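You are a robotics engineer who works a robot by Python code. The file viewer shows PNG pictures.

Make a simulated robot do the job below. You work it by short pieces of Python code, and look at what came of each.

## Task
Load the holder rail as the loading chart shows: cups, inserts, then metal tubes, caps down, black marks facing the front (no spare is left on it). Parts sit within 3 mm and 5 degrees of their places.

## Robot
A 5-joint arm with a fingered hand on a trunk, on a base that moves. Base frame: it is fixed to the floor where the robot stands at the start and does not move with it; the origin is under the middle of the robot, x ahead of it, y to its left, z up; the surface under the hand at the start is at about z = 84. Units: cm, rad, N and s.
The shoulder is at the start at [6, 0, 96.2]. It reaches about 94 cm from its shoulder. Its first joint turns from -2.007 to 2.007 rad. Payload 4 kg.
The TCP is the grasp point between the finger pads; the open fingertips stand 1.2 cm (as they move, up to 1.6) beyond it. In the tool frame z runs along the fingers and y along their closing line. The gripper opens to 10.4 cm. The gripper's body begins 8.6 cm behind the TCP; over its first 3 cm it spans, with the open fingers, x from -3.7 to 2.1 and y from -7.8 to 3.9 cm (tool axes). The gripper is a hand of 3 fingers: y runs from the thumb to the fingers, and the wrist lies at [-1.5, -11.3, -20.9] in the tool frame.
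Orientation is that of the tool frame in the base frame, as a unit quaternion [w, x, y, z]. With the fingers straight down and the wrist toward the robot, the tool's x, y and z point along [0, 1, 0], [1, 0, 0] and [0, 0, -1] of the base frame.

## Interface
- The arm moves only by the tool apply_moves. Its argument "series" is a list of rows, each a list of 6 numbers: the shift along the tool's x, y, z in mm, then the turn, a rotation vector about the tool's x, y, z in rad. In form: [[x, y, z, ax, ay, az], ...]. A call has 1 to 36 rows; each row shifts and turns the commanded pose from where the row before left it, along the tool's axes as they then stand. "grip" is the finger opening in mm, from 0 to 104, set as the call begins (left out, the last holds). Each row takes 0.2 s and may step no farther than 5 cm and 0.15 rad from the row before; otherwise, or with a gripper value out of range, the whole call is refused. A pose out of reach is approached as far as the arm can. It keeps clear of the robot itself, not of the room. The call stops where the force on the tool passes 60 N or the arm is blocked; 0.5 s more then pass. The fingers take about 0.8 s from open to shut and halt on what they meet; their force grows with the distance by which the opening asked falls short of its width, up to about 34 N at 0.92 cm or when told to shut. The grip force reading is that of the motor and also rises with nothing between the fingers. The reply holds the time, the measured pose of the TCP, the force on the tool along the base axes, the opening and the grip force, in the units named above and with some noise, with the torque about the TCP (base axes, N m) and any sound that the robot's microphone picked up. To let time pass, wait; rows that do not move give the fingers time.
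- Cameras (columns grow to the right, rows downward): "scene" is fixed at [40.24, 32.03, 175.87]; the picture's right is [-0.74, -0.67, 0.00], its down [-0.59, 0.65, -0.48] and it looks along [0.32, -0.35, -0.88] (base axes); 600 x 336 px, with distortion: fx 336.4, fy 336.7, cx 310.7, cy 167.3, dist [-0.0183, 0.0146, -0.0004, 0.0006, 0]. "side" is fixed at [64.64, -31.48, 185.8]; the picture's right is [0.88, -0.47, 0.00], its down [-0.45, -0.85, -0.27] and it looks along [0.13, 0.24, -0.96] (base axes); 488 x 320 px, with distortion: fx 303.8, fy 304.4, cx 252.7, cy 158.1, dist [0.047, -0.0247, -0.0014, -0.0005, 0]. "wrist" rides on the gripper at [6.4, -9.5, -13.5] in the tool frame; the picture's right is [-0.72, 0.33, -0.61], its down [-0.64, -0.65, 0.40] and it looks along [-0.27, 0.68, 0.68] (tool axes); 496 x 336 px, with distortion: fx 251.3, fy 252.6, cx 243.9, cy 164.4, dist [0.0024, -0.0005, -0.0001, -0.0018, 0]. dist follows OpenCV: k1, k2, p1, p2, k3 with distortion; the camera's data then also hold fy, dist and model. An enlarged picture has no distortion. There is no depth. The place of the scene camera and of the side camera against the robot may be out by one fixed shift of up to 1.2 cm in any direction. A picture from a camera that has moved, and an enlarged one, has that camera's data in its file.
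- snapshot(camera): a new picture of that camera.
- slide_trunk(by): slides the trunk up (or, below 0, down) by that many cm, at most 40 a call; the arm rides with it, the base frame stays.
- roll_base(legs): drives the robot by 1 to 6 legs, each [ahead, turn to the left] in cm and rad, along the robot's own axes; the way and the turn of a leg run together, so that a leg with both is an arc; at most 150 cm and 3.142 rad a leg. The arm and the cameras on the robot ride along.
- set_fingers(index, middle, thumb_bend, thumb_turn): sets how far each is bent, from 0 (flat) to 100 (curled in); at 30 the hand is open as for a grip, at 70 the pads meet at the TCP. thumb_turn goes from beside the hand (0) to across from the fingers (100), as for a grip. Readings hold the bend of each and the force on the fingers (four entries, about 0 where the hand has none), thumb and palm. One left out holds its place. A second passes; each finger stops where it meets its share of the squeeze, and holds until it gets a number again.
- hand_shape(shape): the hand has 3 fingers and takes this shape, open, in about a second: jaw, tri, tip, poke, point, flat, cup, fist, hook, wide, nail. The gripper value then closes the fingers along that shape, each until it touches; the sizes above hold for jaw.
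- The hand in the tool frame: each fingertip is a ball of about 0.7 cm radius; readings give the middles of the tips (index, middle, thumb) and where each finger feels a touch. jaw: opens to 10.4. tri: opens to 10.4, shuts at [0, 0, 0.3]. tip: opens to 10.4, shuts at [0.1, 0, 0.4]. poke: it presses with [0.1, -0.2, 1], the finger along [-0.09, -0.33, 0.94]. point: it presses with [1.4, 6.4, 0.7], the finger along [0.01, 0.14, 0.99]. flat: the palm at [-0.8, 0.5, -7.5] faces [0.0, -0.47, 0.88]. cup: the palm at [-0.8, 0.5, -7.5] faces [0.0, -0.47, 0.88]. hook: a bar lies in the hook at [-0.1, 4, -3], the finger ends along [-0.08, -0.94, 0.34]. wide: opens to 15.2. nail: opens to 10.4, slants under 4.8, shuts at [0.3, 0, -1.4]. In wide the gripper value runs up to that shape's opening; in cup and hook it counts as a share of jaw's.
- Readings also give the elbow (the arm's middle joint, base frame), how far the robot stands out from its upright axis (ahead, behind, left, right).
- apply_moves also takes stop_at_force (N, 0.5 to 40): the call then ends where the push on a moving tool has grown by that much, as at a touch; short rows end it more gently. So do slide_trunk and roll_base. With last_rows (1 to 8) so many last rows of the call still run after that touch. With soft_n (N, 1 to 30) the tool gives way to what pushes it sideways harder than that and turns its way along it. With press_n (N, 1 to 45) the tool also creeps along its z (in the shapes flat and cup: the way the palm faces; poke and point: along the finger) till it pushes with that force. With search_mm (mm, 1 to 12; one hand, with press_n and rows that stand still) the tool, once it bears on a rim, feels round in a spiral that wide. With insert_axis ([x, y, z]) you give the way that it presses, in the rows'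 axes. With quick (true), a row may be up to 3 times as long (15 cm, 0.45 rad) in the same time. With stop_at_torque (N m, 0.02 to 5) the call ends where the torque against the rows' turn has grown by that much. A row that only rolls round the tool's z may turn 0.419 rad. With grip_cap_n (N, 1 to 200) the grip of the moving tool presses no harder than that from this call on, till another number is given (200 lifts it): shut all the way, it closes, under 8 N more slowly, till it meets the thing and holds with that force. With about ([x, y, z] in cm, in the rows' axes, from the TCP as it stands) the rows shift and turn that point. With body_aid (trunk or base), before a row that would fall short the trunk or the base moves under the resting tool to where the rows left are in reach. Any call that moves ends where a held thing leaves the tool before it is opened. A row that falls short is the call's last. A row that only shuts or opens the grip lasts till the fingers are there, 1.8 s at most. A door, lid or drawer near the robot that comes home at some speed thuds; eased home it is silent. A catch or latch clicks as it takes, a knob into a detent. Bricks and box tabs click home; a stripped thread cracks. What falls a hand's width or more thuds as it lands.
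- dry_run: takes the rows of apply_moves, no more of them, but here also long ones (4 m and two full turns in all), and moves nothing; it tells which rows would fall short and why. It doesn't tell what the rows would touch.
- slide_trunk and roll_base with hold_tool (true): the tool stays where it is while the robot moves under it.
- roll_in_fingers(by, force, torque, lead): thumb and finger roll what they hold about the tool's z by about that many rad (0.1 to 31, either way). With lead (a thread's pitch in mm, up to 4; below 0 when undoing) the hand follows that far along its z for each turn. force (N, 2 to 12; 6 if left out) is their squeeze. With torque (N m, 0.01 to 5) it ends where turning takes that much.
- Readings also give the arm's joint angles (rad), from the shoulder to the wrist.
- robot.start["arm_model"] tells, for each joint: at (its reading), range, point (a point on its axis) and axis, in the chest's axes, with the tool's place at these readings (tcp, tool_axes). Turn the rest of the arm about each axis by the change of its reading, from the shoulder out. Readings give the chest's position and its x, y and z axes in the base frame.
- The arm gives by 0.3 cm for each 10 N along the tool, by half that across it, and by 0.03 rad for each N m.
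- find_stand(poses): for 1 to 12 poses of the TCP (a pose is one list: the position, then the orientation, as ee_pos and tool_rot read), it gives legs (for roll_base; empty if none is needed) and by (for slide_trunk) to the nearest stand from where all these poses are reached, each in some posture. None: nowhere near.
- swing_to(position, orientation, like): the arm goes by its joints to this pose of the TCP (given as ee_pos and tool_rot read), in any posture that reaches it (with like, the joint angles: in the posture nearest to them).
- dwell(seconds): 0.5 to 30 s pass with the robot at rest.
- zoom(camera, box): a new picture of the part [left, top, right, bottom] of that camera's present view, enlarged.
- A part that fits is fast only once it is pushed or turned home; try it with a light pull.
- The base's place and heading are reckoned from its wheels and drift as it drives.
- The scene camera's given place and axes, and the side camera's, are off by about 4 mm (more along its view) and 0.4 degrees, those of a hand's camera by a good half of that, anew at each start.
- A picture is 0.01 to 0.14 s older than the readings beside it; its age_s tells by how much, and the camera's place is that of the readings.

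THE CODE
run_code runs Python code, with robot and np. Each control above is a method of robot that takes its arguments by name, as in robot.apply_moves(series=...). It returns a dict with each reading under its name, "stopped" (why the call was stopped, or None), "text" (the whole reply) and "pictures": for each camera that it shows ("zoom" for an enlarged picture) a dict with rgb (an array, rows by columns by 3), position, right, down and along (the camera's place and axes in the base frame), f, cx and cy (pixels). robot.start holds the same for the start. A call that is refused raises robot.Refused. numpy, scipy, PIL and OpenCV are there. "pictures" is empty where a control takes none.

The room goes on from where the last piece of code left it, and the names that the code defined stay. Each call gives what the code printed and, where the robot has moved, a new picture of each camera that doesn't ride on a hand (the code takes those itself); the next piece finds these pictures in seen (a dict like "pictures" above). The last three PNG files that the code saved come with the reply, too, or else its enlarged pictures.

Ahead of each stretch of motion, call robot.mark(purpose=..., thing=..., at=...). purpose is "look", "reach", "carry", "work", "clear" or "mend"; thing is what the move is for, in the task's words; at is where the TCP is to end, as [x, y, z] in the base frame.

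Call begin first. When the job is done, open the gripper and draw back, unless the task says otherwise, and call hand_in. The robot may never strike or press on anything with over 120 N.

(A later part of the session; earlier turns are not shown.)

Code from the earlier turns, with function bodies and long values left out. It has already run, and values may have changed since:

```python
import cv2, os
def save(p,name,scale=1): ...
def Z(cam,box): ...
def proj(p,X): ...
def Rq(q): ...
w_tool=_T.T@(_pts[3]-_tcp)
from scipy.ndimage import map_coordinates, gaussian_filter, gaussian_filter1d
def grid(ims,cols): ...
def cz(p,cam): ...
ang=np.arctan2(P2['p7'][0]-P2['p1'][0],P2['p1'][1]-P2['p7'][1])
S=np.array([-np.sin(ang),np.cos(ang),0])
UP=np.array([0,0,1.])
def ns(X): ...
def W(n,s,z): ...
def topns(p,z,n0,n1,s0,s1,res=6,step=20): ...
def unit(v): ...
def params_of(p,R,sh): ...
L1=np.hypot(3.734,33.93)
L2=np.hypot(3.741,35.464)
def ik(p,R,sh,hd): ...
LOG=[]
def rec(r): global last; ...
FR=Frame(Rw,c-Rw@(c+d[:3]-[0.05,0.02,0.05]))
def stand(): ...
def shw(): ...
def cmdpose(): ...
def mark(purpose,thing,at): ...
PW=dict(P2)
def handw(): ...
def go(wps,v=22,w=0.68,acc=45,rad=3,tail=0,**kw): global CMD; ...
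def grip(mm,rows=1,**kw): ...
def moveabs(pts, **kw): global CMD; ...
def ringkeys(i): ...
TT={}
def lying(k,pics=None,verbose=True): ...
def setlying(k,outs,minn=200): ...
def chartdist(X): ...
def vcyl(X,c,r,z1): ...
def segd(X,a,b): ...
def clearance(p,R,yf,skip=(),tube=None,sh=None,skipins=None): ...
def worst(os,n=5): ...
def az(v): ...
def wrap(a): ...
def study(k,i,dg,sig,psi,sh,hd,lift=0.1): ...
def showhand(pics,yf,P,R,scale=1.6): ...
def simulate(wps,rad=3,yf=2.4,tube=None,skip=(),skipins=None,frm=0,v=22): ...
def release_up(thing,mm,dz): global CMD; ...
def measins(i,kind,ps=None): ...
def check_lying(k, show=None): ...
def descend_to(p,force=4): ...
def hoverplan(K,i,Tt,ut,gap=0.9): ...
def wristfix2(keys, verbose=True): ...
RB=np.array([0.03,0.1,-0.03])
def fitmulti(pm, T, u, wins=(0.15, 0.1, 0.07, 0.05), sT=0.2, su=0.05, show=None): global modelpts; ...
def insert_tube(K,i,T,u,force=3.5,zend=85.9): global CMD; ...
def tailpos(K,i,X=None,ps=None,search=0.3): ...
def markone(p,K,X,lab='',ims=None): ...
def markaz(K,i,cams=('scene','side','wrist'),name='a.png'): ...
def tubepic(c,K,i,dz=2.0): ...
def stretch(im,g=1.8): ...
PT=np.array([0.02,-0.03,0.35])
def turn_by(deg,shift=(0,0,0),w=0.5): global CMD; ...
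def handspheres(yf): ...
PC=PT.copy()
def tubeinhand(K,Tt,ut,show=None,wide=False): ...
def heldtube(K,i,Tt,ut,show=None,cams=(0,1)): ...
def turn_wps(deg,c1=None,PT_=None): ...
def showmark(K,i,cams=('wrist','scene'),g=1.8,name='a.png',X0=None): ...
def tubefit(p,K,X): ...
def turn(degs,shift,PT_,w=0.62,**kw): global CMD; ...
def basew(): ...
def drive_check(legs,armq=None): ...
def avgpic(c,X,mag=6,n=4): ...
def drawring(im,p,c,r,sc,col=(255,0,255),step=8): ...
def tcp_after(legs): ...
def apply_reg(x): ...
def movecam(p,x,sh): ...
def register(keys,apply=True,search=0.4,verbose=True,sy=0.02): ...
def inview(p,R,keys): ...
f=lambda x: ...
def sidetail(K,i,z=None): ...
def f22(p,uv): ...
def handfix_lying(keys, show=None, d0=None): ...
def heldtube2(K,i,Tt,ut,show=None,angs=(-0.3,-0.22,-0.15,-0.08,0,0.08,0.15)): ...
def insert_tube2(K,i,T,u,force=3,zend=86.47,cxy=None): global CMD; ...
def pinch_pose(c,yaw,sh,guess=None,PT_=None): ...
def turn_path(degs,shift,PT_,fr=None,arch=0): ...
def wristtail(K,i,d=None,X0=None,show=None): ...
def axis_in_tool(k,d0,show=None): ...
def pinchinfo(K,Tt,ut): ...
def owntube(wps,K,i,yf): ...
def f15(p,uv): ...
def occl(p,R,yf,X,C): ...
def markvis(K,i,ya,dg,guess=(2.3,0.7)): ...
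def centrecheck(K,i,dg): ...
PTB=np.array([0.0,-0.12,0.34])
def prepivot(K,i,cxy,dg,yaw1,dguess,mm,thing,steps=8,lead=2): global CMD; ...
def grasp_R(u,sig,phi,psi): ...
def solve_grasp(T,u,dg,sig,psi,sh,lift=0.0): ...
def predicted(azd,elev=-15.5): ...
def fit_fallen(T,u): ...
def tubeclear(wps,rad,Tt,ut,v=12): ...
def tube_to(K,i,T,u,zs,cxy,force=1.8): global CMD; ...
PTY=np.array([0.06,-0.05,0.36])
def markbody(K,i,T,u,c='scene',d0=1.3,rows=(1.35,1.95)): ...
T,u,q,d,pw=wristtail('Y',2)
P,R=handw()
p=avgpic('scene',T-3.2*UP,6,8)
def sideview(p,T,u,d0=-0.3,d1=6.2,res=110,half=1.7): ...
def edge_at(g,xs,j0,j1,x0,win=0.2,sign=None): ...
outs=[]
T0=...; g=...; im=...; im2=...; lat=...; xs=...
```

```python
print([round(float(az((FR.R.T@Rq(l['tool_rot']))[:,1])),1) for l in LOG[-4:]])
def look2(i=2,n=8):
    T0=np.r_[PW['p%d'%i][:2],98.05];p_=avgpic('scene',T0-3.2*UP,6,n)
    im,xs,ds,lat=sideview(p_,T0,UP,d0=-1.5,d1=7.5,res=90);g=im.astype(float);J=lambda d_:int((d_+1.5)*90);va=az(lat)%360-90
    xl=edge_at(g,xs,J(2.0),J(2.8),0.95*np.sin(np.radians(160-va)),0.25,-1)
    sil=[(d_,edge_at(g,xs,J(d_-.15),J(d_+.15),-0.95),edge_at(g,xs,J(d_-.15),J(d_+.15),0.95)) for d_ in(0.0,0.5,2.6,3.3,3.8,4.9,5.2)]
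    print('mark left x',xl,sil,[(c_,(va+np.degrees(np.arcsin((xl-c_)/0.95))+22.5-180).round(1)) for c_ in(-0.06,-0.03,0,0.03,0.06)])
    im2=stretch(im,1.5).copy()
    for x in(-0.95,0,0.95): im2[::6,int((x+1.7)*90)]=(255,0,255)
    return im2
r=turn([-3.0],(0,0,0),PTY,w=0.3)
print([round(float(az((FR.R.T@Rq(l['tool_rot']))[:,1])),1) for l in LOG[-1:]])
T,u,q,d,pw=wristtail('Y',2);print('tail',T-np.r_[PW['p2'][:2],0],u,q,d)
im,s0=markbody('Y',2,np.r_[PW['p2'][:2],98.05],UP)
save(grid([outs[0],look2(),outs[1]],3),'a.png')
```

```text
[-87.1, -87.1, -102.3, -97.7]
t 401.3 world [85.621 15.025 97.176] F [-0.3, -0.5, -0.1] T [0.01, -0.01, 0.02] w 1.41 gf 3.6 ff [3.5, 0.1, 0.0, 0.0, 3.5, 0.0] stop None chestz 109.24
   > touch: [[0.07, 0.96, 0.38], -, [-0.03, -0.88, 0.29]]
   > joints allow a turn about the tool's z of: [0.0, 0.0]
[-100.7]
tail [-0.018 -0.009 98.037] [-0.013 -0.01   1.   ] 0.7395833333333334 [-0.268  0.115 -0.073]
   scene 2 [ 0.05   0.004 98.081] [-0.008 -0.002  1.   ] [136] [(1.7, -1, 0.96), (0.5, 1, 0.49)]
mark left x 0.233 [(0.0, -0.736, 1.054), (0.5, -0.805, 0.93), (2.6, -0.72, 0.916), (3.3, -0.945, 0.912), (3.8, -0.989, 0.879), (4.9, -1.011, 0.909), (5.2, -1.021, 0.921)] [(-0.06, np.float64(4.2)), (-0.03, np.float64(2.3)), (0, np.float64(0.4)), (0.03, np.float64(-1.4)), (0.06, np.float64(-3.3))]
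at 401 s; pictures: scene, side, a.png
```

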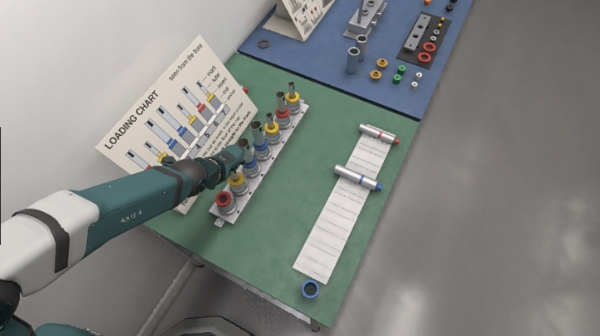

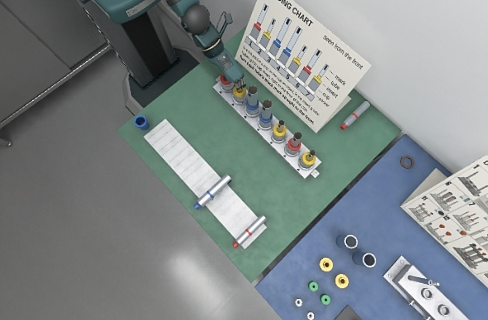

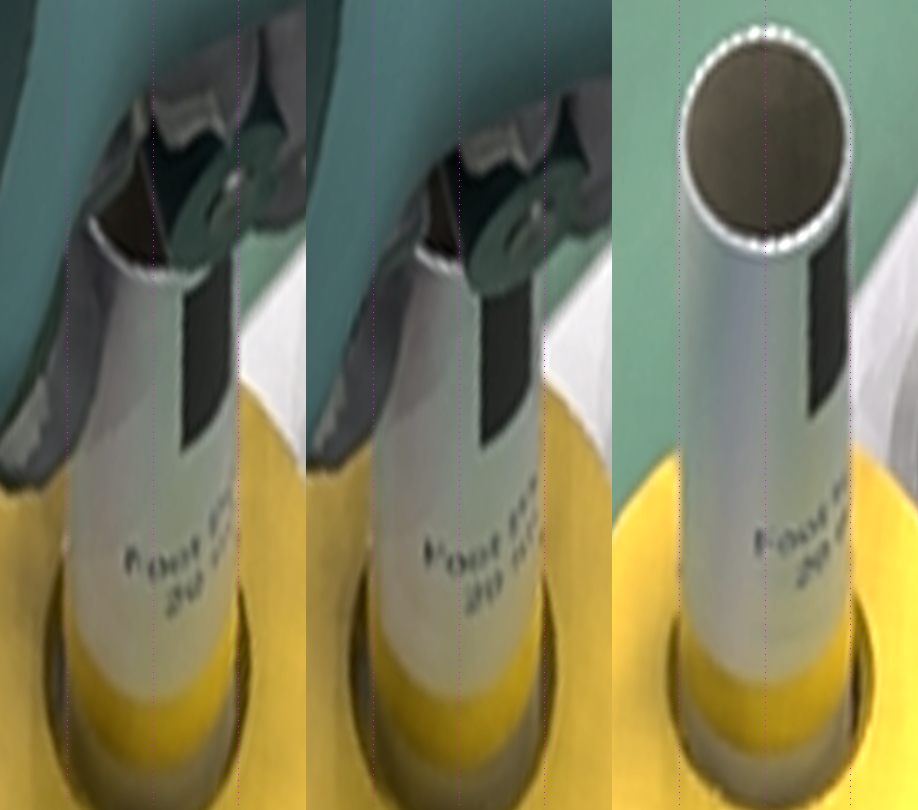

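```python
P,R=handw();mark('clear','yellow tube in pocket 2',P+6*UP)
r=grip(26,rows=1)
T,u,q,d,pw=wristtail('Y',2);print('tail',T-np.r_[PW['p2'][:2],0],u,q,d)
im,s0=markbody('Y',2,np.r_[PW['p2'][:2],98.05],UP)
o=lying('R2');ps=[avgpic(c,TT['R2']['T']-3*TT['R2']['u'],6,3) for c in('scene','side')]
save(grid([topns(p_,84.68,54,66,-51,-38,res=50,step=2) for p_ in ps],2),'a.png')
YV=np.array([0,1.,0])
for ss in(38.2,37.2):
  for psi in(-16,-12,-8,-4):
    s_=W(82.2,ss,109.2);G=solve_grasp(TT['R2']['T'],TT['R2']['u'],1.3,1,np.radians(psi),s_,-0.08);w_=G['p']+G['R']@w_tool
    print(ss,psi,'phi',np.degrees(G['phi']).round(1),'D',np.linalg.norm(w_-s_).round(1),'flat',np.linalg.norm((w_-s_)[:2]).round(1),'wrist z',w_[2].round(1),'thumb',ns(G['p']+G['R']@np.array([0.03,-2.4,0.33])))
print(L1,L2,L1+L2)
```

```text
t 402.6 world [85.62  15.035 97.166] F [1.3, 0.4, 0.5] T [0.02, -0.02, 0.01] w 2.48 gf 0.1 ff [0.1, 0.0, 0.0, 0.0, 0.0, 0.0] stop None chestz 109.24
   > mean force: [0.03, 0.2, -0.1]
   > joints allow a turn about the tool's z of: [0.0, 0.0]
tail [ 0.137  0.048 98.023] [ 0.001 -0.005  1.   ] 0.71875 [-0.259  0.113 -0.106]
   scene 2 [ 0.083  0.033 98.089] [-0.007 -0.002  1.   ] [147] [(1.3, -1, 0.96), (-0.5, 1, 0.51)]
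   R2 [ 63.355 -44.721  85.8  ] 0.06 [322]
   R2 [ 63.312 -44.738  85.8  ] -0.02 [316]
38.2 -16 phi 14.3 D 68.6 flat 68.3 wrist z 102.8 thumb [ 62.045 -42.448  85.083]
38.2 -12 phi 13.5 D 69.7 flat 69.5 wrist z 104.0 thumb [ 62.044 -42.409  85.244]
38.2 -8 phi 12.6 D 71.0 flat 70.9 wrist z 105.0 thumb [ 62.044 -42.382  85.407]
38.2 -4 phi 11.7 D 72.4 flat 72.3 wrist z 106.0 thumb [ 62.044 -42.366  85.572]
37.2 -16 phi 14.4 D 67.6 flat 67.3 wrist z 102.8 thumb [ 62.045 -42.448  85.083]
37.2 -12 phi 13.6 D 68.7 flat 68.5 wrist z 103.9 thumb [ 62.044 -42.409  85.244]
37.2 -8 phi 12.8 D 70.0 flat 69.9 wrist z 105.0 thumb [ 62.044 -42.382  85.407]
37.2 -4 phi 11.9 D 71.4 flat 71.3 wrist z 106.0 thumb [ 62.044 -42.366  85.572]
34.13484518787217 35.66076803715814 69.79561322503031
at 403 s; pictures: scene, side, a.png
```

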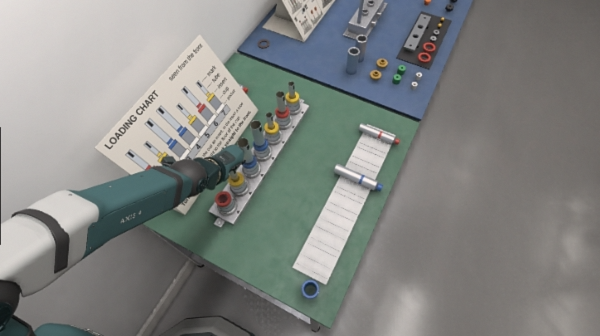

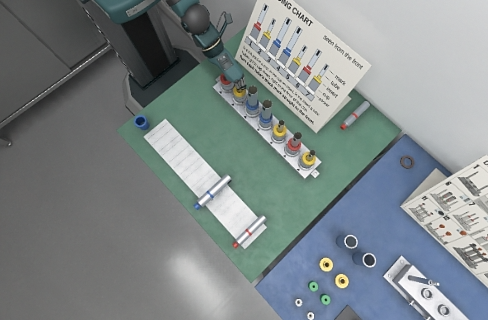

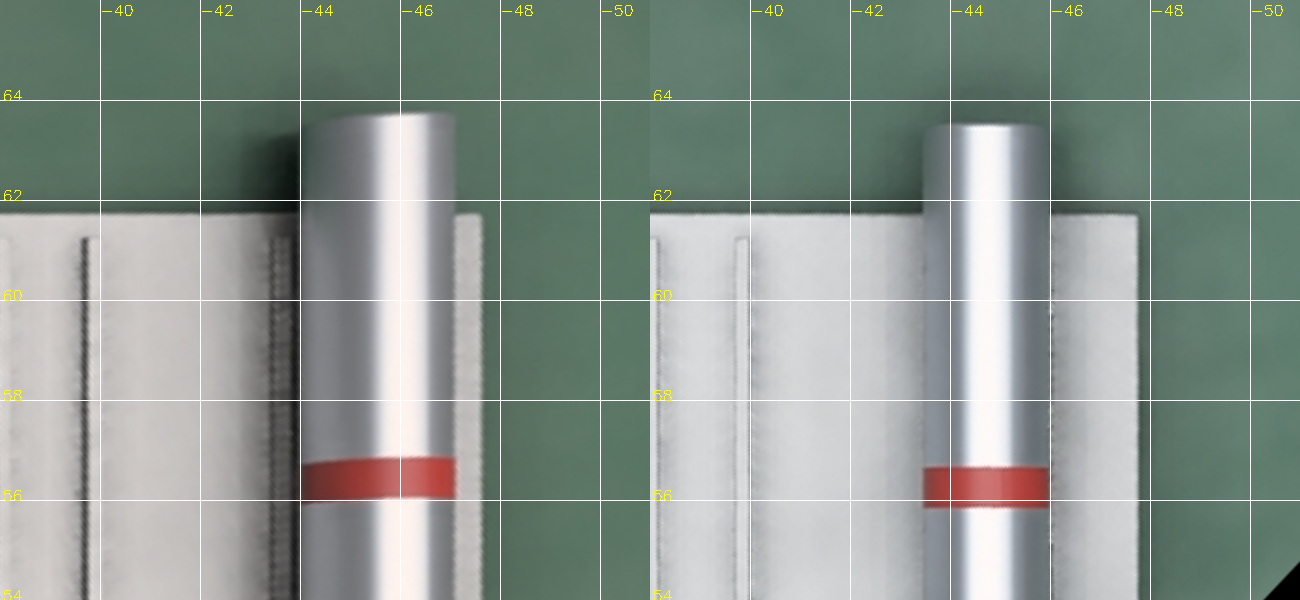

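```python
pz=cz(Z('scene',[150,226,346,336]),'scene');im=cv2.resize(pz['rgb'],None,fx=2.2,fy=2.2,interpolation=cv2.INTER_CUBIC);im=stretch(im,1.8).copy()
for s_,z_,col in((13.3,84,(255,255,0)),(13.3,0,(255,0,255)),(11,0,(0,255,255)),(13.3,20,(255,0,0)),(11,20,(0,0,255)),(25.3,0,(0,255,0)),(25.3,20,(255,255,255))):
    for n_ in np.arange(46,120,2.0):
        u_,v_=(proj(pz,W(n_,s_,z_))+.5)*2.2-.5;cv2.circle(im,(int(u_),int(v_)),2,col,-1)
save(im,'a.png')
```

```text
at 403 s; pictures: a.png
```

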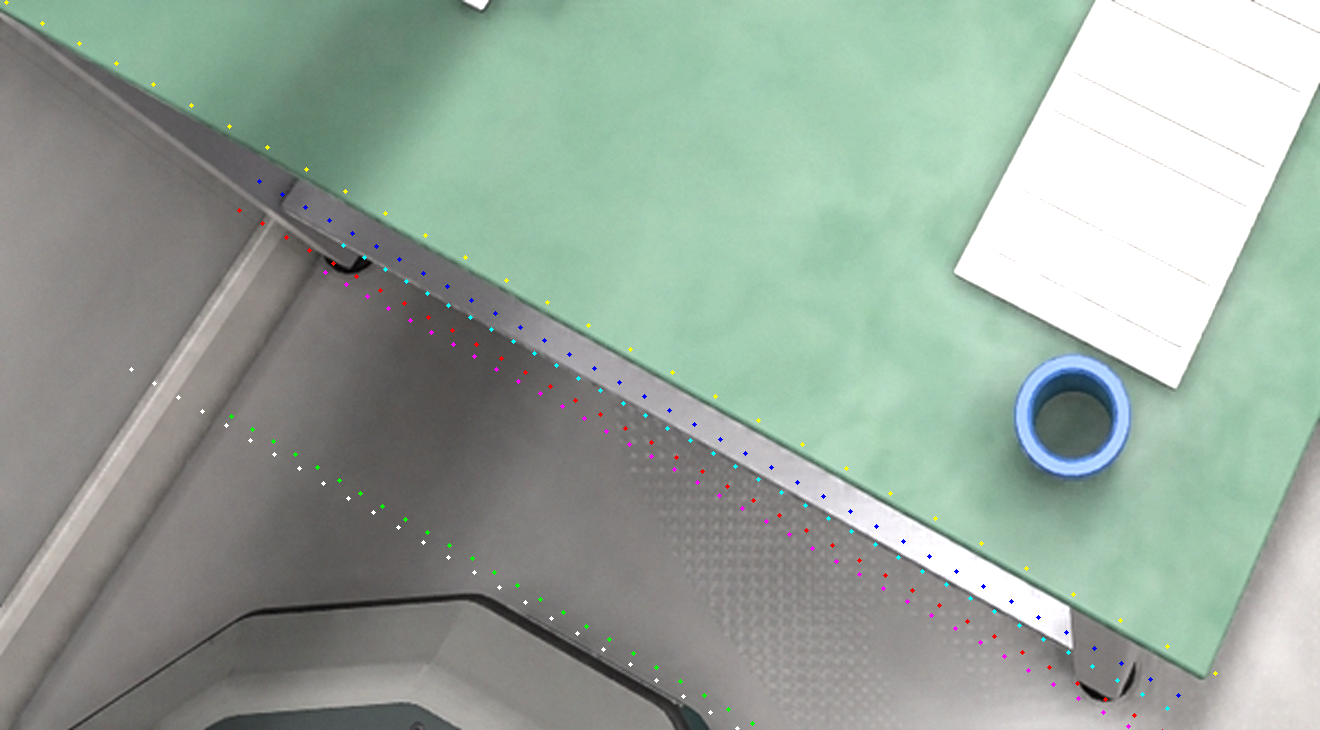

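```python
sh,hd=shw();P,R=handw();th0,ro0,_=params_of(P,R,sh);fw=np.array([np.cos(hd),np.sin(hd),0]);k='R2';dg=1.15
setlying('R2',o);sh2=sh+10.5*fw;G=solve_grasp(TT[k]['T'],TT[k]['u'],dg,1,np.radians(-13),sh2,-0.08);print(ik(G['p'],G['R'],sh2,hd))
pt=G['p']-10.5*fw+7*UP+0.6*S
wps=[(P+7*UP+0.3*S,th0,ro0),(W(74,-14,104),G['th'],0),(pt,G['th'],G['ro'])]
rows=simulate(wps,rad=[3,10],yf=2.1,frm=1);print(robot.dry_run(series=rows)['text'][:60])
mark('reach','red tube',G['p'])
r=go(wps,rad=[3,10])
for K,i in(('Y',2),('B',3)):
    print(i,tailpos(K,i)[0]-np.r_[PW['p%d'%i][:2],0]);showmark(K,i,cams=('scene','side'),name=None)
measins(2,'y');measins(1,'r')
```

```text
(array([ 0.258,  1.353,  0.584,  0.304, -0.299]), np.float64(68.6))
rows 14 max step 34.7 0.084 {'tube2': 0.44, 'tube3': 0.54, 'B3': 5.39, 'ins2': 5.79, 'ins1': 6.17, 'ins3': 6.27}
every row is in reach
fingertips at the last pose, as now be
t 405.8 world [ 68.681 -15.706  92.996] F [0.4, 0.7, 0.0] T [-0.03, 0.0, 0.03] w 2.48 gf 0.0 ff [0.0, 0.0, 0.1, 0.0, 0.0, 0.1] stop None chestz 109.25
   > joints allow a turn about the tool's z of: [0.0, 0.0]
2 [ 0.206  0.01  97.933]
   scene 2 tail [ 0.169  0.025 98.058] [ 0.007 -0.002  1.   ] 0.97 centre by edge [(2.2, -1, 0.96, 0.075), (-0.3, 1, 0.52, 0.03)]
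   side 2 tail [ 0.19  -0.032 98.061] [0.002 0.007 1.   ] 0.77 centre by edge [(1.1, -1, 0.29, 0.037), (-1.3, 1, 0.85, 0.076)]
3 [ -0.076  -0.058 101.478]
   scene 3 tail [ -0.153  -0.013 101.67 ] [-0.002  0.002  1.   ] 0.9 centre by edge [(2.3, -1, 0.92, 0.095), (0.6, 1, 0.4, 0.041)]
   side 3 tail [ -0.106  -0.133 101.661] [ 0.001 -0.001  1.   ] 0.89 centre by edge [(2.5, -1, 0.38, 0.035), (0.7, 1, 0.91, 0.117)]
insert 2 y [array([0.104, 0.027])]
insert 1 r [array([-0.066, -0.051])]
at 406 s; pictures: scene, side, 1573_zoom.png, 1574_zoom.png, 1575_zoom.png
```

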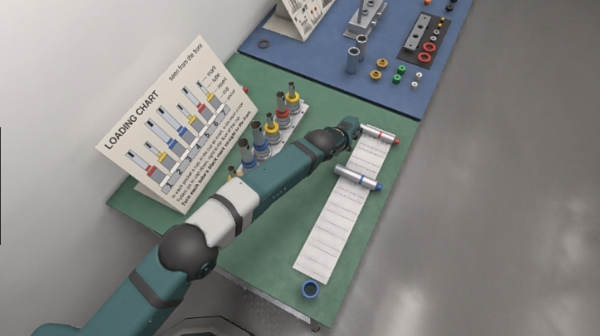

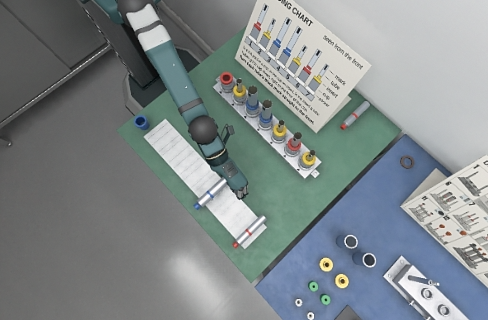

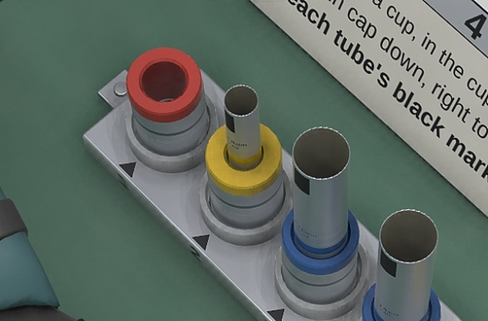

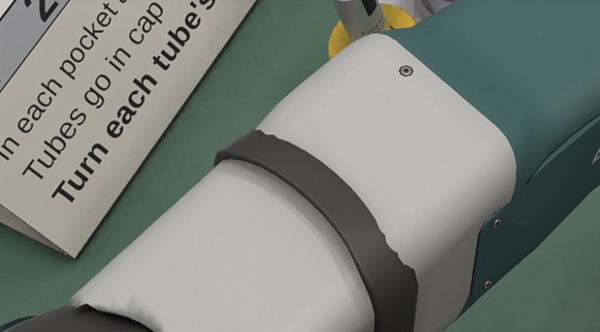

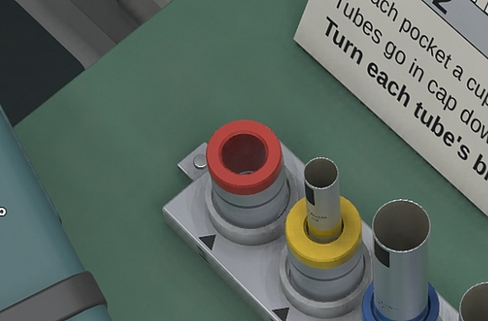

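```python
import inspect
mark('reach','red tube',G['p'])
r=rec(robot.roll_base(legs=[[10.5,0]]))
print(r['text'][:600])
CMD=cmdpose(); sh,hd=shw()
print(ns(sh),np.degrees(hd-ang),handw()[0])
G=solve_grasp(TT['R2']['T'],TT['R2']['u'],dg,1,np.radians(-13),sh,-0.08); print(G, np.linalg.norm(G['p']-sh))
p=robot.snapshot(camera='wrist')['pictures']['wrist']
from PIL import Image
Image.fromarray(p['rgb']).resize((992,672),Image.LANCZOS).save('/tmp/w.png')
```

```text
clock: 407.2
ee_pos: [60.34, -27.26, 93.15]
tool_rot: [0.122, 0.984, 0.08, -0.107]
contact_force: [-0.6, -0.6, -0.2]
ft_torque: [0.0, -0.02, -0.03]
grip_width: 2.48
grip_force: 0.1
shape: tip
bend: [58.0, 93.0, 60.0, 100.0]
finger forces: [0.1, 0.0, 0.0, 0.0, 0.0, 0.0]
fingertips: [[0.06, 2.08, 0.26], [-0.9, -0.4, -4.66], [-0.01, -2.07, 0.28]]
joint angles: [0.262, 1.189, 0.0, 0.705, 0.0, 0.349, -0.297]
elbow: [62.7, 23.67, 118.49]
trunk travel left (down, up): [-60.5, 38.5]
robot x, y, heading: [62.86, 62.32, -1.362]
stands out: [91.0, 28.6, 32.6, 32.6]
chest position: [63.22, 62.3, 109.18]
c
[ 82.368  37.676 109.096] -89.30842536465866 [ 71.289 -25.575  92.996]
{'p': array([ 71.847, -26.629,  86.063]), 'R': array([[ 0.951,  0.258, -0.172],
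       [ 0.206, -0.94 , -0.274],
       [-0.232,  0.225, -0.946]]), 'th': np.float64(2.240085330574138), 'ro': np.float64(-0.30009689775028225), 'phi': 0.24025375909651414, 'ut': array([ 0.971,  0.   , -0.238]), 'Tt': array([ 1.118, -0.012,  0.001])} 87.85281137387521
at 407 s; pictures: scene, side, w.png
```

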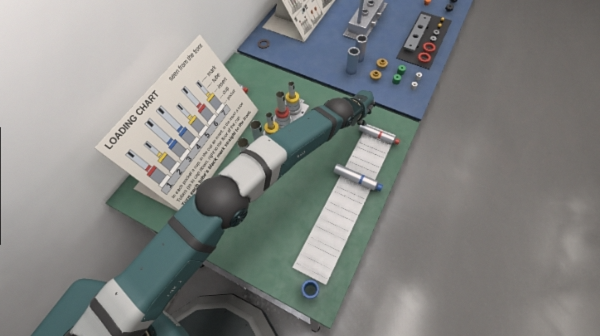

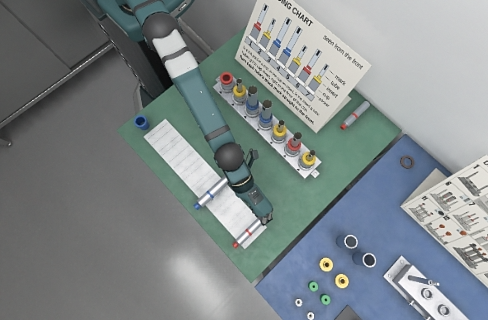

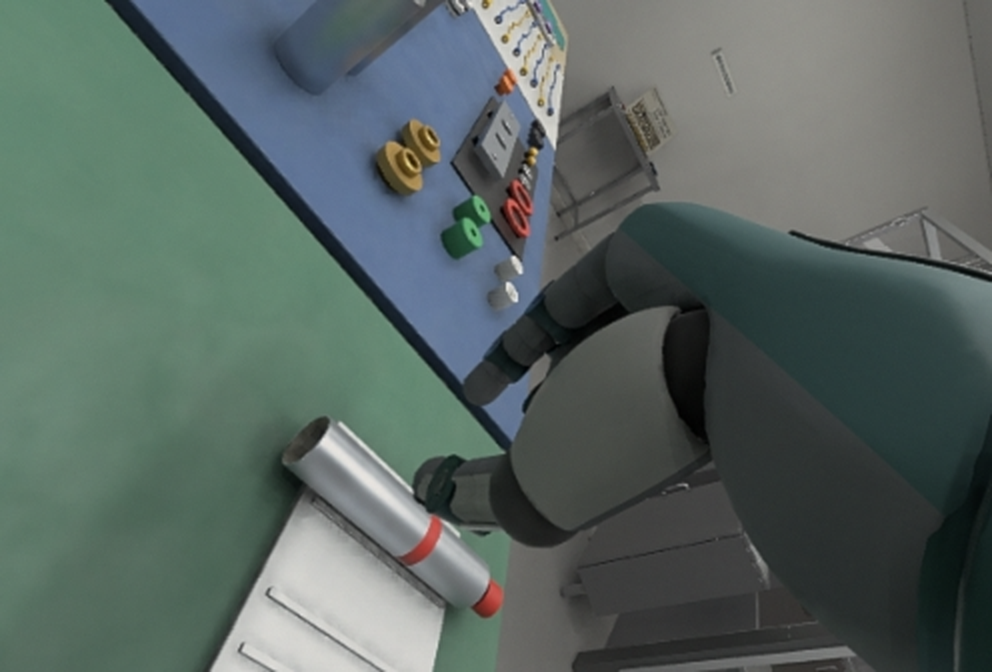

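```python
sh_=[]
d=handfix_lying(['R2'],show=sh_,d0=np.array([-0.4,0,0])); print(d)
d=handfix_lying(['R2'],show=sh_,d0=d); print(d)
print(type(sh_[0]) if sh_ else None, len(sh_))
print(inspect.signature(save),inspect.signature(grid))
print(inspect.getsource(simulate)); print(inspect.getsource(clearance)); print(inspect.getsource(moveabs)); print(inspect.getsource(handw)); print(RB, PC, PT, PTB, PTY)
```

```text
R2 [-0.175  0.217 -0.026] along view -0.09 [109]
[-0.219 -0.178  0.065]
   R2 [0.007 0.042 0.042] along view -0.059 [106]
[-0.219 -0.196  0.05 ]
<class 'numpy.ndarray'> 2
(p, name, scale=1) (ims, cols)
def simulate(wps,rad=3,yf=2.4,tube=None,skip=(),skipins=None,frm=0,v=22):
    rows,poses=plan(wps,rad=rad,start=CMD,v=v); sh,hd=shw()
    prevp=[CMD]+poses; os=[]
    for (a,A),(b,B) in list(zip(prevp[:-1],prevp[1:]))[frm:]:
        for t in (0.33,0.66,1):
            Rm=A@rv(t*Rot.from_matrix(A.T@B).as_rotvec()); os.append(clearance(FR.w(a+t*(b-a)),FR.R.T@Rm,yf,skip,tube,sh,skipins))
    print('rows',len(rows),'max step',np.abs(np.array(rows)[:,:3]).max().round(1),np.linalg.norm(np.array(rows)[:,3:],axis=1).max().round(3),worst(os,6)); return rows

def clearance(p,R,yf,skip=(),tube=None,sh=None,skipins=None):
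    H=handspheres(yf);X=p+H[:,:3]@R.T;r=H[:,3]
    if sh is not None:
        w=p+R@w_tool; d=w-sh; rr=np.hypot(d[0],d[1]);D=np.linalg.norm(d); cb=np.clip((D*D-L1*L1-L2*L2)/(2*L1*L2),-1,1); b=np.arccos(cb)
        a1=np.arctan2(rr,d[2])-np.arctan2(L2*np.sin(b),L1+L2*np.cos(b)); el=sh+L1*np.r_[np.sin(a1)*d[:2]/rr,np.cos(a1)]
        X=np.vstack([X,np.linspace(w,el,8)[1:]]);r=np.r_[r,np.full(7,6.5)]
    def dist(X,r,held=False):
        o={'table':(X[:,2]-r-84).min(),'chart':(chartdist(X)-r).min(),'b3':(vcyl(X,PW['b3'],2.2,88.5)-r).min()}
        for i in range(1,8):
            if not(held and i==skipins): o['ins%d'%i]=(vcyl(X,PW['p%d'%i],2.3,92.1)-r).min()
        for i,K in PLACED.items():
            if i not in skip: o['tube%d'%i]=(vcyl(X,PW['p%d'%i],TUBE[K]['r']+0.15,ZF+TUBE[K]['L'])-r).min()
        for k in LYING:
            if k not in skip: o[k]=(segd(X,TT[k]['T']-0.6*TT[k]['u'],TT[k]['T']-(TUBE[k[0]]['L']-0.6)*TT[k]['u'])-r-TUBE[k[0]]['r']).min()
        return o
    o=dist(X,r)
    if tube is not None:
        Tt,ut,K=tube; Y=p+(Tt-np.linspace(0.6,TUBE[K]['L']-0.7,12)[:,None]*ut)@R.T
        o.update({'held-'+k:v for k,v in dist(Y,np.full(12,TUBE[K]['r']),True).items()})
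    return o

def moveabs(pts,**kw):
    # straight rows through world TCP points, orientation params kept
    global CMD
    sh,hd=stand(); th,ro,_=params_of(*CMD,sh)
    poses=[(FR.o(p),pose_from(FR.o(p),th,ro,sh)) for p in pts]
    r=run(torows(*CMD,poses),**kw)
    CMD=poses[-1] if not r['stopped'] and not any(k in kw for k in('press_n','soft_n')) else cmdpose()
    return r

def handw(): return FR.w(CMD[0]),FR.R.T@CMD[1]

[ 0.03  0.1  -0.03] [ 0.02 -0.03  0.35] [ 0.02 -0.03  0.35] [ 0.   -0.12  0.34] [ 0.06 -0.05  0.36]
at 407 s; pictures: 1586_zoom.png, 1587_zoom.png
```

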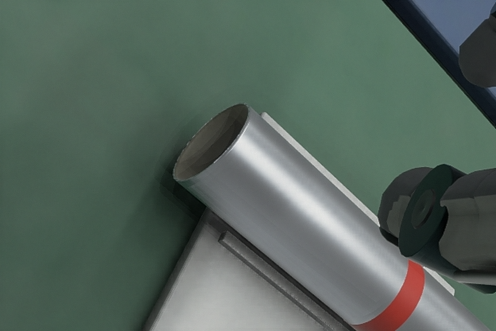

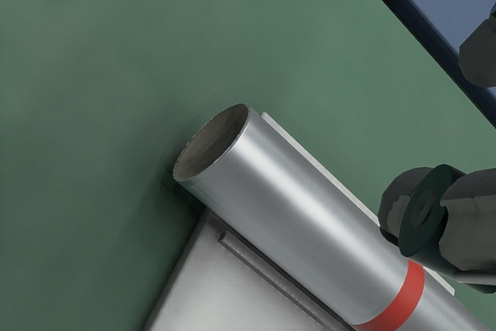

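```python
for op in (3.1,3.3,3.5):
    for nm,sg in(('index',1),('thumb',-1)):
        c=G['p']+G['R']@np.array([0.03,sg*(op/2+0.83),0.27]); q=ns(c)
        print(op,nm,q,'to tray edge',np.hypot(max(q[0]-61.72,0),q[2]-84.47).round(2),'to table',(q[2]-84).round(2))
tgt=G['p']-d+2.5*UP
simulate([(tgt,G['th'],G['ro'])],skip=('R2',))
r=go([(tgt,G['th'],G['ro'])],v=12,grip=33)
print(r['stopped'],last['grip_width'],last['fingertips'],FR.w(last['ee_pos'])-handw()[0])
sh_=[]
d=handfix_lying(['R2'],show=sh_,d0=d); print(d)
d=handfix_lying(['R2'],show=sh_,d0=d); print(d)
Image.fromarray(sh_[-1]).resize((992,672),Image.LANCZOS).save('/tmp/w.png')
```

```text
3.1 index [ 62.213 -47.061  86.336] to tray edge 1.93 to table 2.34
3.1 thumb [ 62.211 -42.423  85.265] to tray edge 0.93 to table 1.26
3.3 index [ 62.213 -47.158  86.358] to tray edge 1.95 to table 2.36
3.3 thumb [ 62.211 -42.326  85.242] to tray edge 0.92 to table 1.24
3.5 index [ 62.213 -47.256  86.381] to tray edge 1.97 to table 2.38
3.5 thumb [ 62.211 -42.228  85.22 ] to tray edge 0.9 to table 1.22
rows 4 max step 17.6 0.004 {'table': 2.89, 'B3': 10.07, 'tube3': 10.63, 'tube6': 10.93, 'tube4': 11.35, 'ins6': 11.43}
t 408.5 world [ 72.154 -26.316  88.696] F [0.4, 0.0, -0.2] T [-0.02, -0.01, -0.01] w 3.04 gf 0.1 ff [0.0, 0.0, 0.0, 0.0, 0.0, 0.0] stop None chestz 109.19
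   > joints allow a turn about the tool's z of: [0.0, 0.0]
None 3.04 [[0.04, 2.43, 0.39], [-0.89, -0.31, -4.73], [-0.02, -2.42, 0.32]] [0.087 0.117 0.183]
   R2 [-0.073 -0.277 -0.266] along view 0.389 [108]
[-0.207 -0.09   0.163]
   R2 [-0.071 -0.193 -0.174] along view 0.269 [111]
[-0.179 -0.016  0.231]
at 408 s; pictures: scene, side, w.png
```

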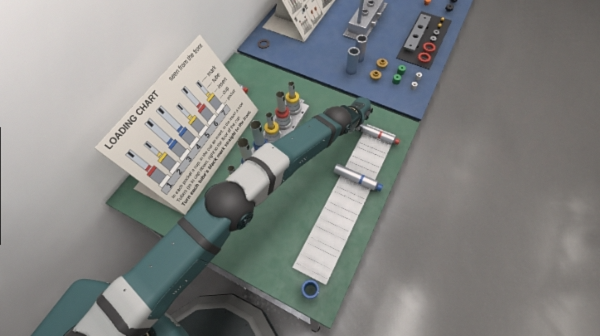

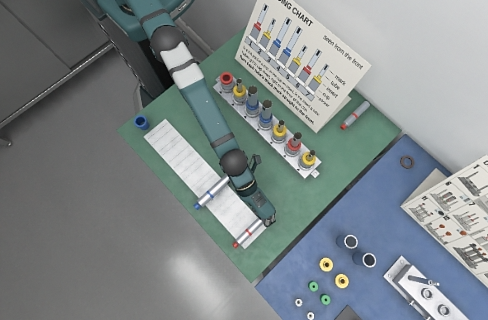

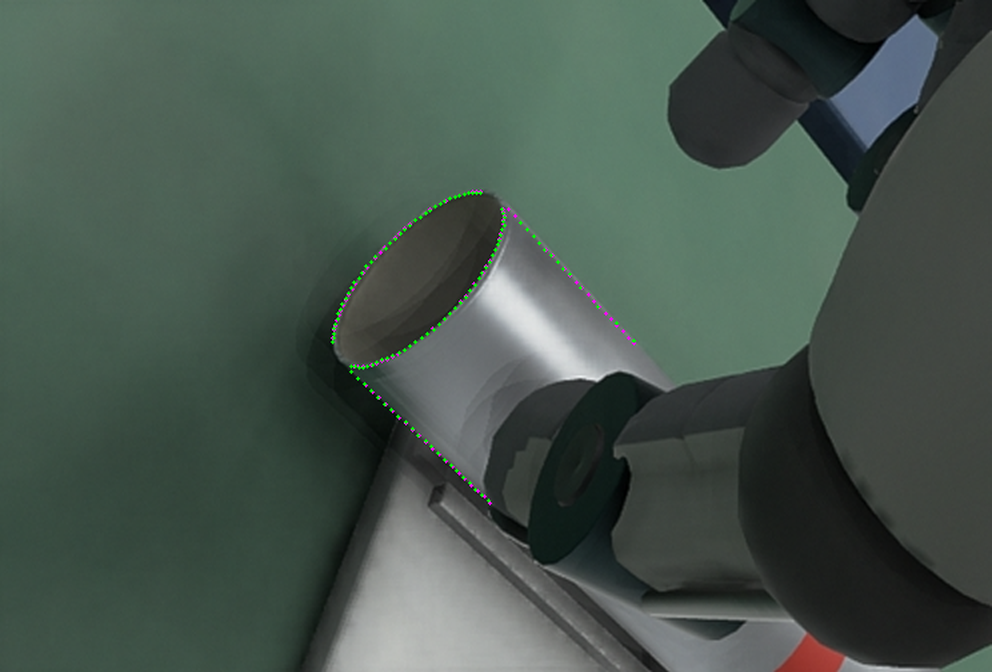

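```python
d=np.array([-0.19,-0.05,0.15])
r=descend_to(G['p']-d,force=4)
print(r['stopped'],last['fingertips'],FR.w(last['ee_pos'])-handw()[0]-RB)
sh_=[]
d2,Tt,ut=axis_in_tool('R2',d,show=sh_)
d2,Tt,ut=axis_in_tool('R2',d2,show=sh_)
Image.fromarray(sh_[-1]).resize((992,672),Image.LANCZOS).save('/tmp/w.png')
```

```text
t 410.0 world [ 72.057 -26.503  86.026] F [-1.3, 0.0, 1.5] T [0.06, 0.0, -0.03] w 3.09 gf 0.1 ff [0.0, 0.0, 0.0, 0.1, 1.1, 0.0] stop None chestz 109.19
   > touch: [-, -, [-0.37, -2.68, 1.22]]
   > joints allow a turn about the tool's z of: [0.0, 0.0]
None [[0.04, 2.43, 0.39], [-0.89, -0.31, -4.73], [-0.02, -2.42, 0.32]] [-0.01  -0.024  0.144]
   R2 [-0.061 -0.078 -0.147] along view 0.159 [95]
shift [-0.157 -0.047  0.241] axis point in tool [ 0.022 -0.039  0.359] off across (+ = tube beyond the tips) 0.01 y -0.04 dg 1.12
   R2 [-0.031 -0.096 -0.067] along view 0.121 [93]
shift [-0.147 -0.009  0.267] axis point in tool [ 0.03  -0.011  0.391] off across (+ = tube beyond the tips) 0.042 y -0.01 dg 1.1
at 410 s; pictures: scene, side, w.png
```

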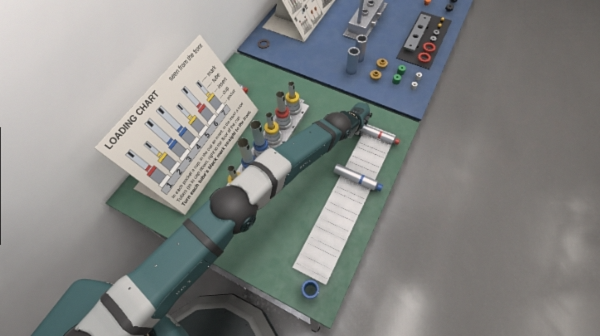

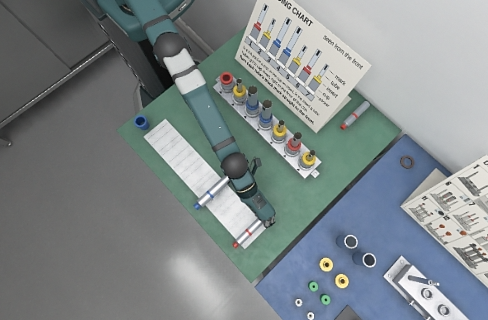

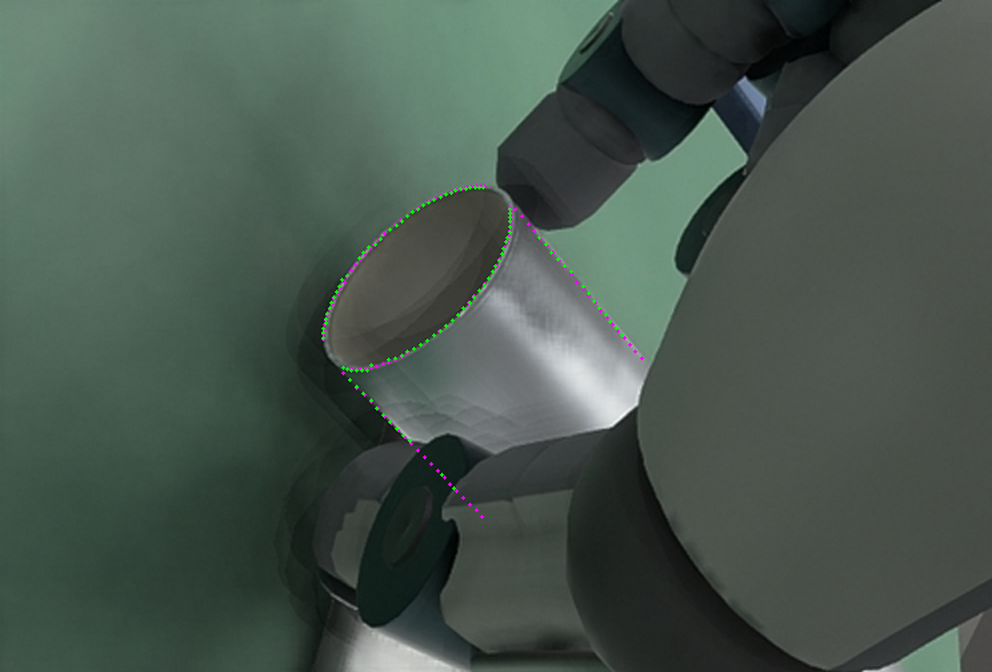

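```python
P,R=handw(); u=TT['R2']['u']
r=moveabs([P+0.2*u,P+0.2*u-0.13*UP],stop_at_force=3)
print(r['stopped'],last['fingertips'],FR.w(last['ee_pos'])-handw()[0]-RB)
sh_=[]
d2,Tt,ut=axis_in_tool('R2',d2,show=sh_)
d2,Tt,ut=axis_in_tool('R2',d2,show=sh_)
Image.fromarray(sh_[-1]).resize((992,672),Image.LANCZOS).save('/tmp/w.png')
```

```text
t 410.6 world [ 72.198 -26.383  85.896] F [1.2, -1.0, 2.1] T [0.04, 0.01, 0.01] w 3.09 gf 0.0 ff [0.1, 0.1, 0.0, 0.1, 1.8, 0.0] stop None chestz 109.19
   > touch: [-, -, [-0.49, -2.63, 1.1]]
   > joints allow a turn about the tool's z of: [0.0, 0.0]
None [[0.04, 2.43, 0.39], [-0.89, -0.31, -4.73], [-0.02, -2.42, 0.32]] [-0.062  0.043  0.144]
   R2 [ 0.019 -0.143 -0.041] along view 0.129 [95]
shift [-0.188  0.071  0.266] axis point in tool [0.004 0.104 0.286] off across (+ = tube beyond the tips) -0.066 y 0.1 dg 0.92
   R2 [-0.026 -0.072 -0.05 ] along view 0.091 [92]
shift [-0.177  0.099  0.285] axis point in tool [0.01  0.123 0.31 ] off across (+ = tube beyond the tips) -0.041 y 0.12 dg 0.9
at 411 s; pictures: scene, side, w.png
```

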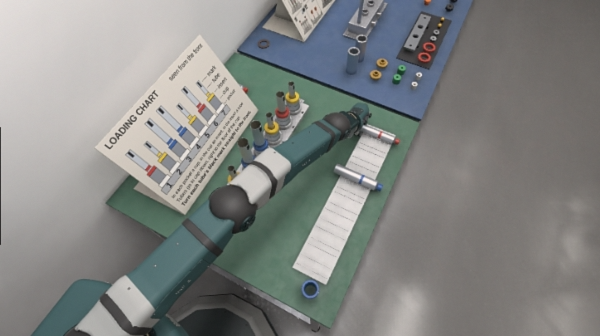

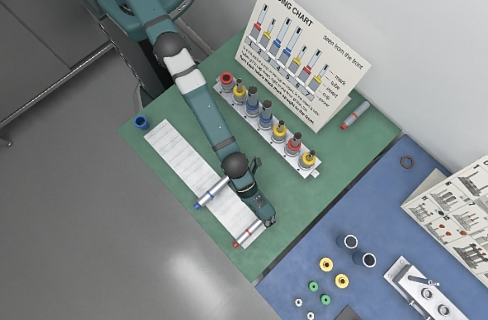

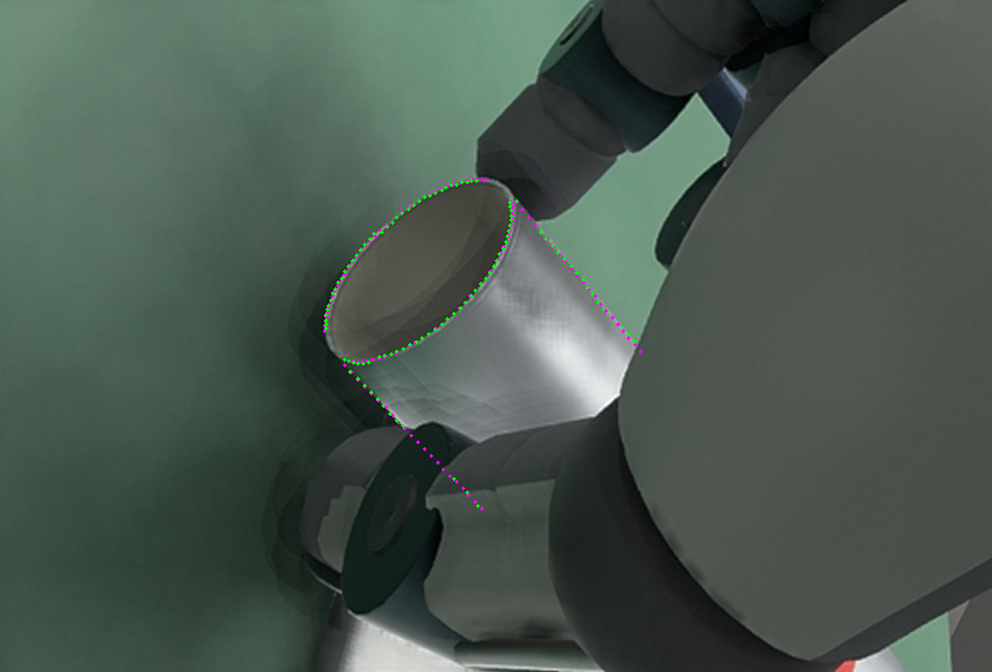

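```python
r=grip(0,grip_cap_n=5)
print(r['text'][:900])
sh_=[]
d2,Tt,ut=axis_in_tool('R2',d2,show=sh_)
pinchinfo('R',Tt,ut)
Image.fromarray(sh_[-1]).resize((992,672),Image.LANCZOS).save('/tmp/w.png')
```

```text
t 411.7 world [ 72.24  -26.41   85.896] F [-0.4, -0.4, 0.6] T [-0.01, 0.02, -0.03] w 2.31 gf 5.2 ff [4.7, 0.0, 0.1, 0.1, 5.2, 0.0] stop None chestz 109.18
   > mean force: [0.33, 0.27, 1.6]
   > touch: [[-0.04, 1.27, 0.3], -, [-0.01, -1.39, 0.47]]
   > joints allow a turn about the tool's z of: [0.0, 0.0]
clock: 411.7
ee_pos: [61.22, -28.08, 85.98]
tool_rot: [0.123, 0.983, 0.083, -0.106]
contact_force: [-0.4, -0.4, 0.6]
mean force: [0.33, 0.27, 1.6]
ft_torque: [-0.01, 0.02, -0.03]
grip_width: 2.31
grip_force: 5.2
shape: tip
bend: [62.0, 95.0, 61.0, 100.0]
finger forces: [4.7, 0.0, 0.1, 0.1, 5.2, 0.0]
fingertips: [[0.05, 1.72, 0.37], [-0.85, -0.33, -5.16], [-0.03, -1.72, 0.31]]
touch: [[-0.04, 1.27, 0.3], -, [-0.01, -1.39, 0.47]]
joint angles: [0.251, 1.37, 0.0, 0.553, 0.0, 0.318, -0.297]
elbow: [62.94, 22.49, 112.48]
joints allow a turn about the tool's z of: [0.0, 0.0]
trunk travel left (down, up): [-60.5, 38.5]
robot x, y, heading: [62.86, 62.33, -1.362]
stands out: [91.8, 28.6, 32.6, 32.6]
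chest position: [63.1, 62.2, 109.18]
chest axes: [[0.2072, -0.9783, 0.0], [0.9783, 0.2072, -0.0001], [0.0001, 0.0, 1.0]]
   R2 [ 0.03 -0.01  0.13] along view -0.072 [88]
shift [-0.194  0.143  0.181] axis point in tool [-0.012  0.192  0.222] off across (+ = tube beyond the tips) -0.132 y 0.19 dg 0.9
Tt [0.865 0.196 0.008] ut [ 0.972  0.005 -0.236] axis pt [-0.019  0.192  0.223] off across -0.12 ball line [0.023 1.    0.017] dg 0.91
at 412 s; pictures: scene, side, w.png
```

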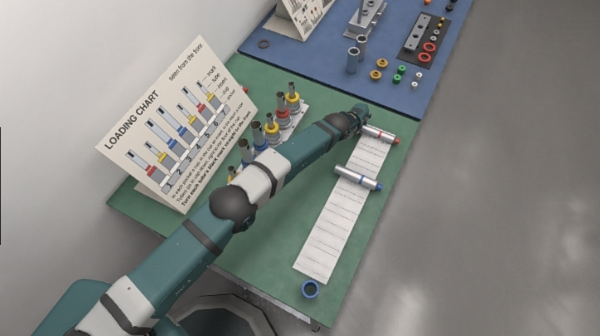

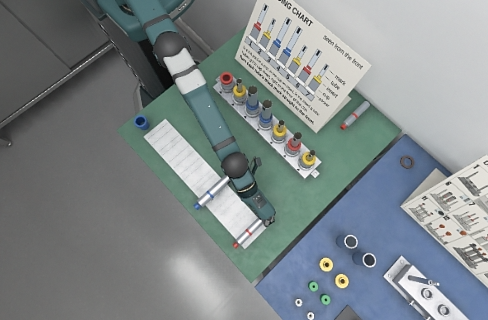

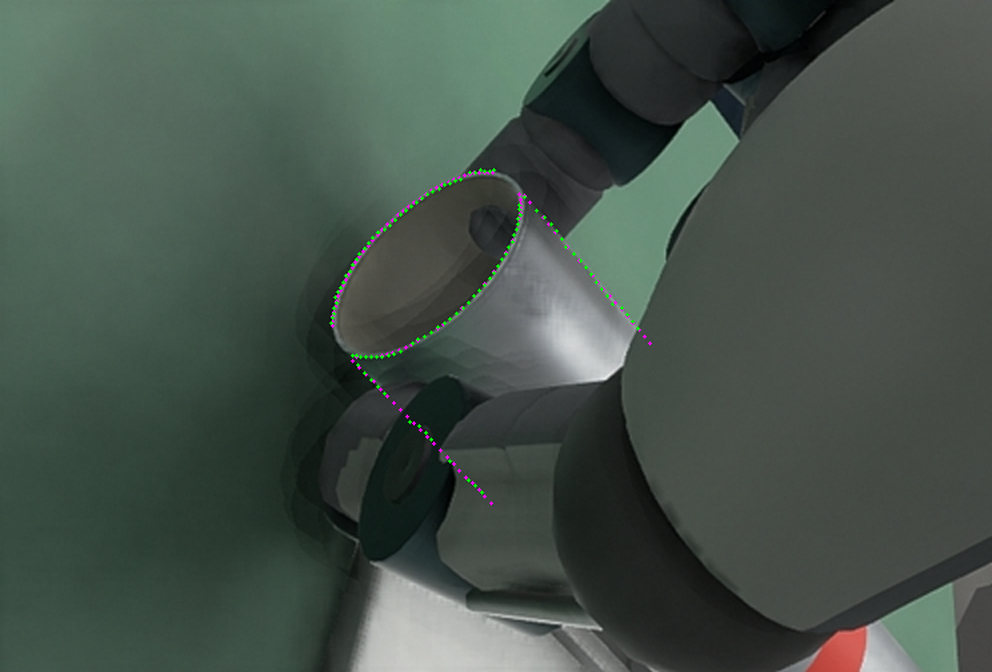

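```python
P,R=handw()
mark('carry','red tube',np.r_[PW['i1'][:2],106])
pts=[P+z*UP for z in (0.25,0.7,1.4,2.4,3.7,5.2,6.5,7.3,7.6)]
th,ro,_=params_of(*CMD,stand()[0])
print([round(float(np.linalg.norm(p+R@w_tool-sh)),2) for p in pts])
r=moveabs(pts)
print(r['text'][:500])
sh_=[]
Tt1,ut1,n_=tubeinhand('R',Tt,ut,show=sh_,wide=True); print(n_)
pinchinfo('R',Tt1,ut1)
Image.fromarray(sh_[-1]).resize((992,672),Image.LANCZOS).save('/tmp/w.png')
```

```text
[68.82, 68.78, 68.73, 68.68, 68.63, 68.6, 68.6, 68.62, 68.63]
t 413.9 world [ 72.367 -26.491  93.586] F [-0.1, 1.0, 0.1] T [0.0, 0.03, 0.02] w 2.15 gf 4.7 ff [4.2, 0.0, 0.0, 0.0, 4.3, 0.1] stop None chestz 109.19
   > touch: [[-0.01, 1.28, 0.34], -, [-0.05, -1.33, 0.39]]
   > joints allow a turn about the tool's z of: [0.0, 0.0]
clock: 413.9
ee_pos: [61.34, -28.17, 93.67]
tool_rot: [0.123, 0.983, 0.083, -0.106]
contact_force: [-0.1, 1.0, 0.1]
ft_torque: [0.0, 0.03, 0.02]
grip_width: 2.15
grip_force: 4.7
shape: tip
bend: [62.0, 100.0, 62.0, 100.0]
finger forces: [4.2, 0.0, 0.0, 0.0, 4.3, 0.1]
fingertips: [[0.01, 1.54, 0.43], [-0.88, -0.33, -5.72], [-0.06, -1.86, 0.32]]
touch: [[-0.01, 1.28, 0.34], -, [-0.05, -1.33, 0.39]]
joint angles: [0.25, 1.244, 0.0, 0.581, 0.0, 0.417, -0.295]
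elbow: [63.07, 23.18, 116.72]
joints all
[254]
Tt [0.715 0.326 0.156] ut [ 0.947  0.014 -0.32 ] axis pt [-0.022  0.315  0.405] off across 0.029 ball line [0.021 0.999 0.032] dg 0.78
at 414 s; pictures: scene, side, w.png
```

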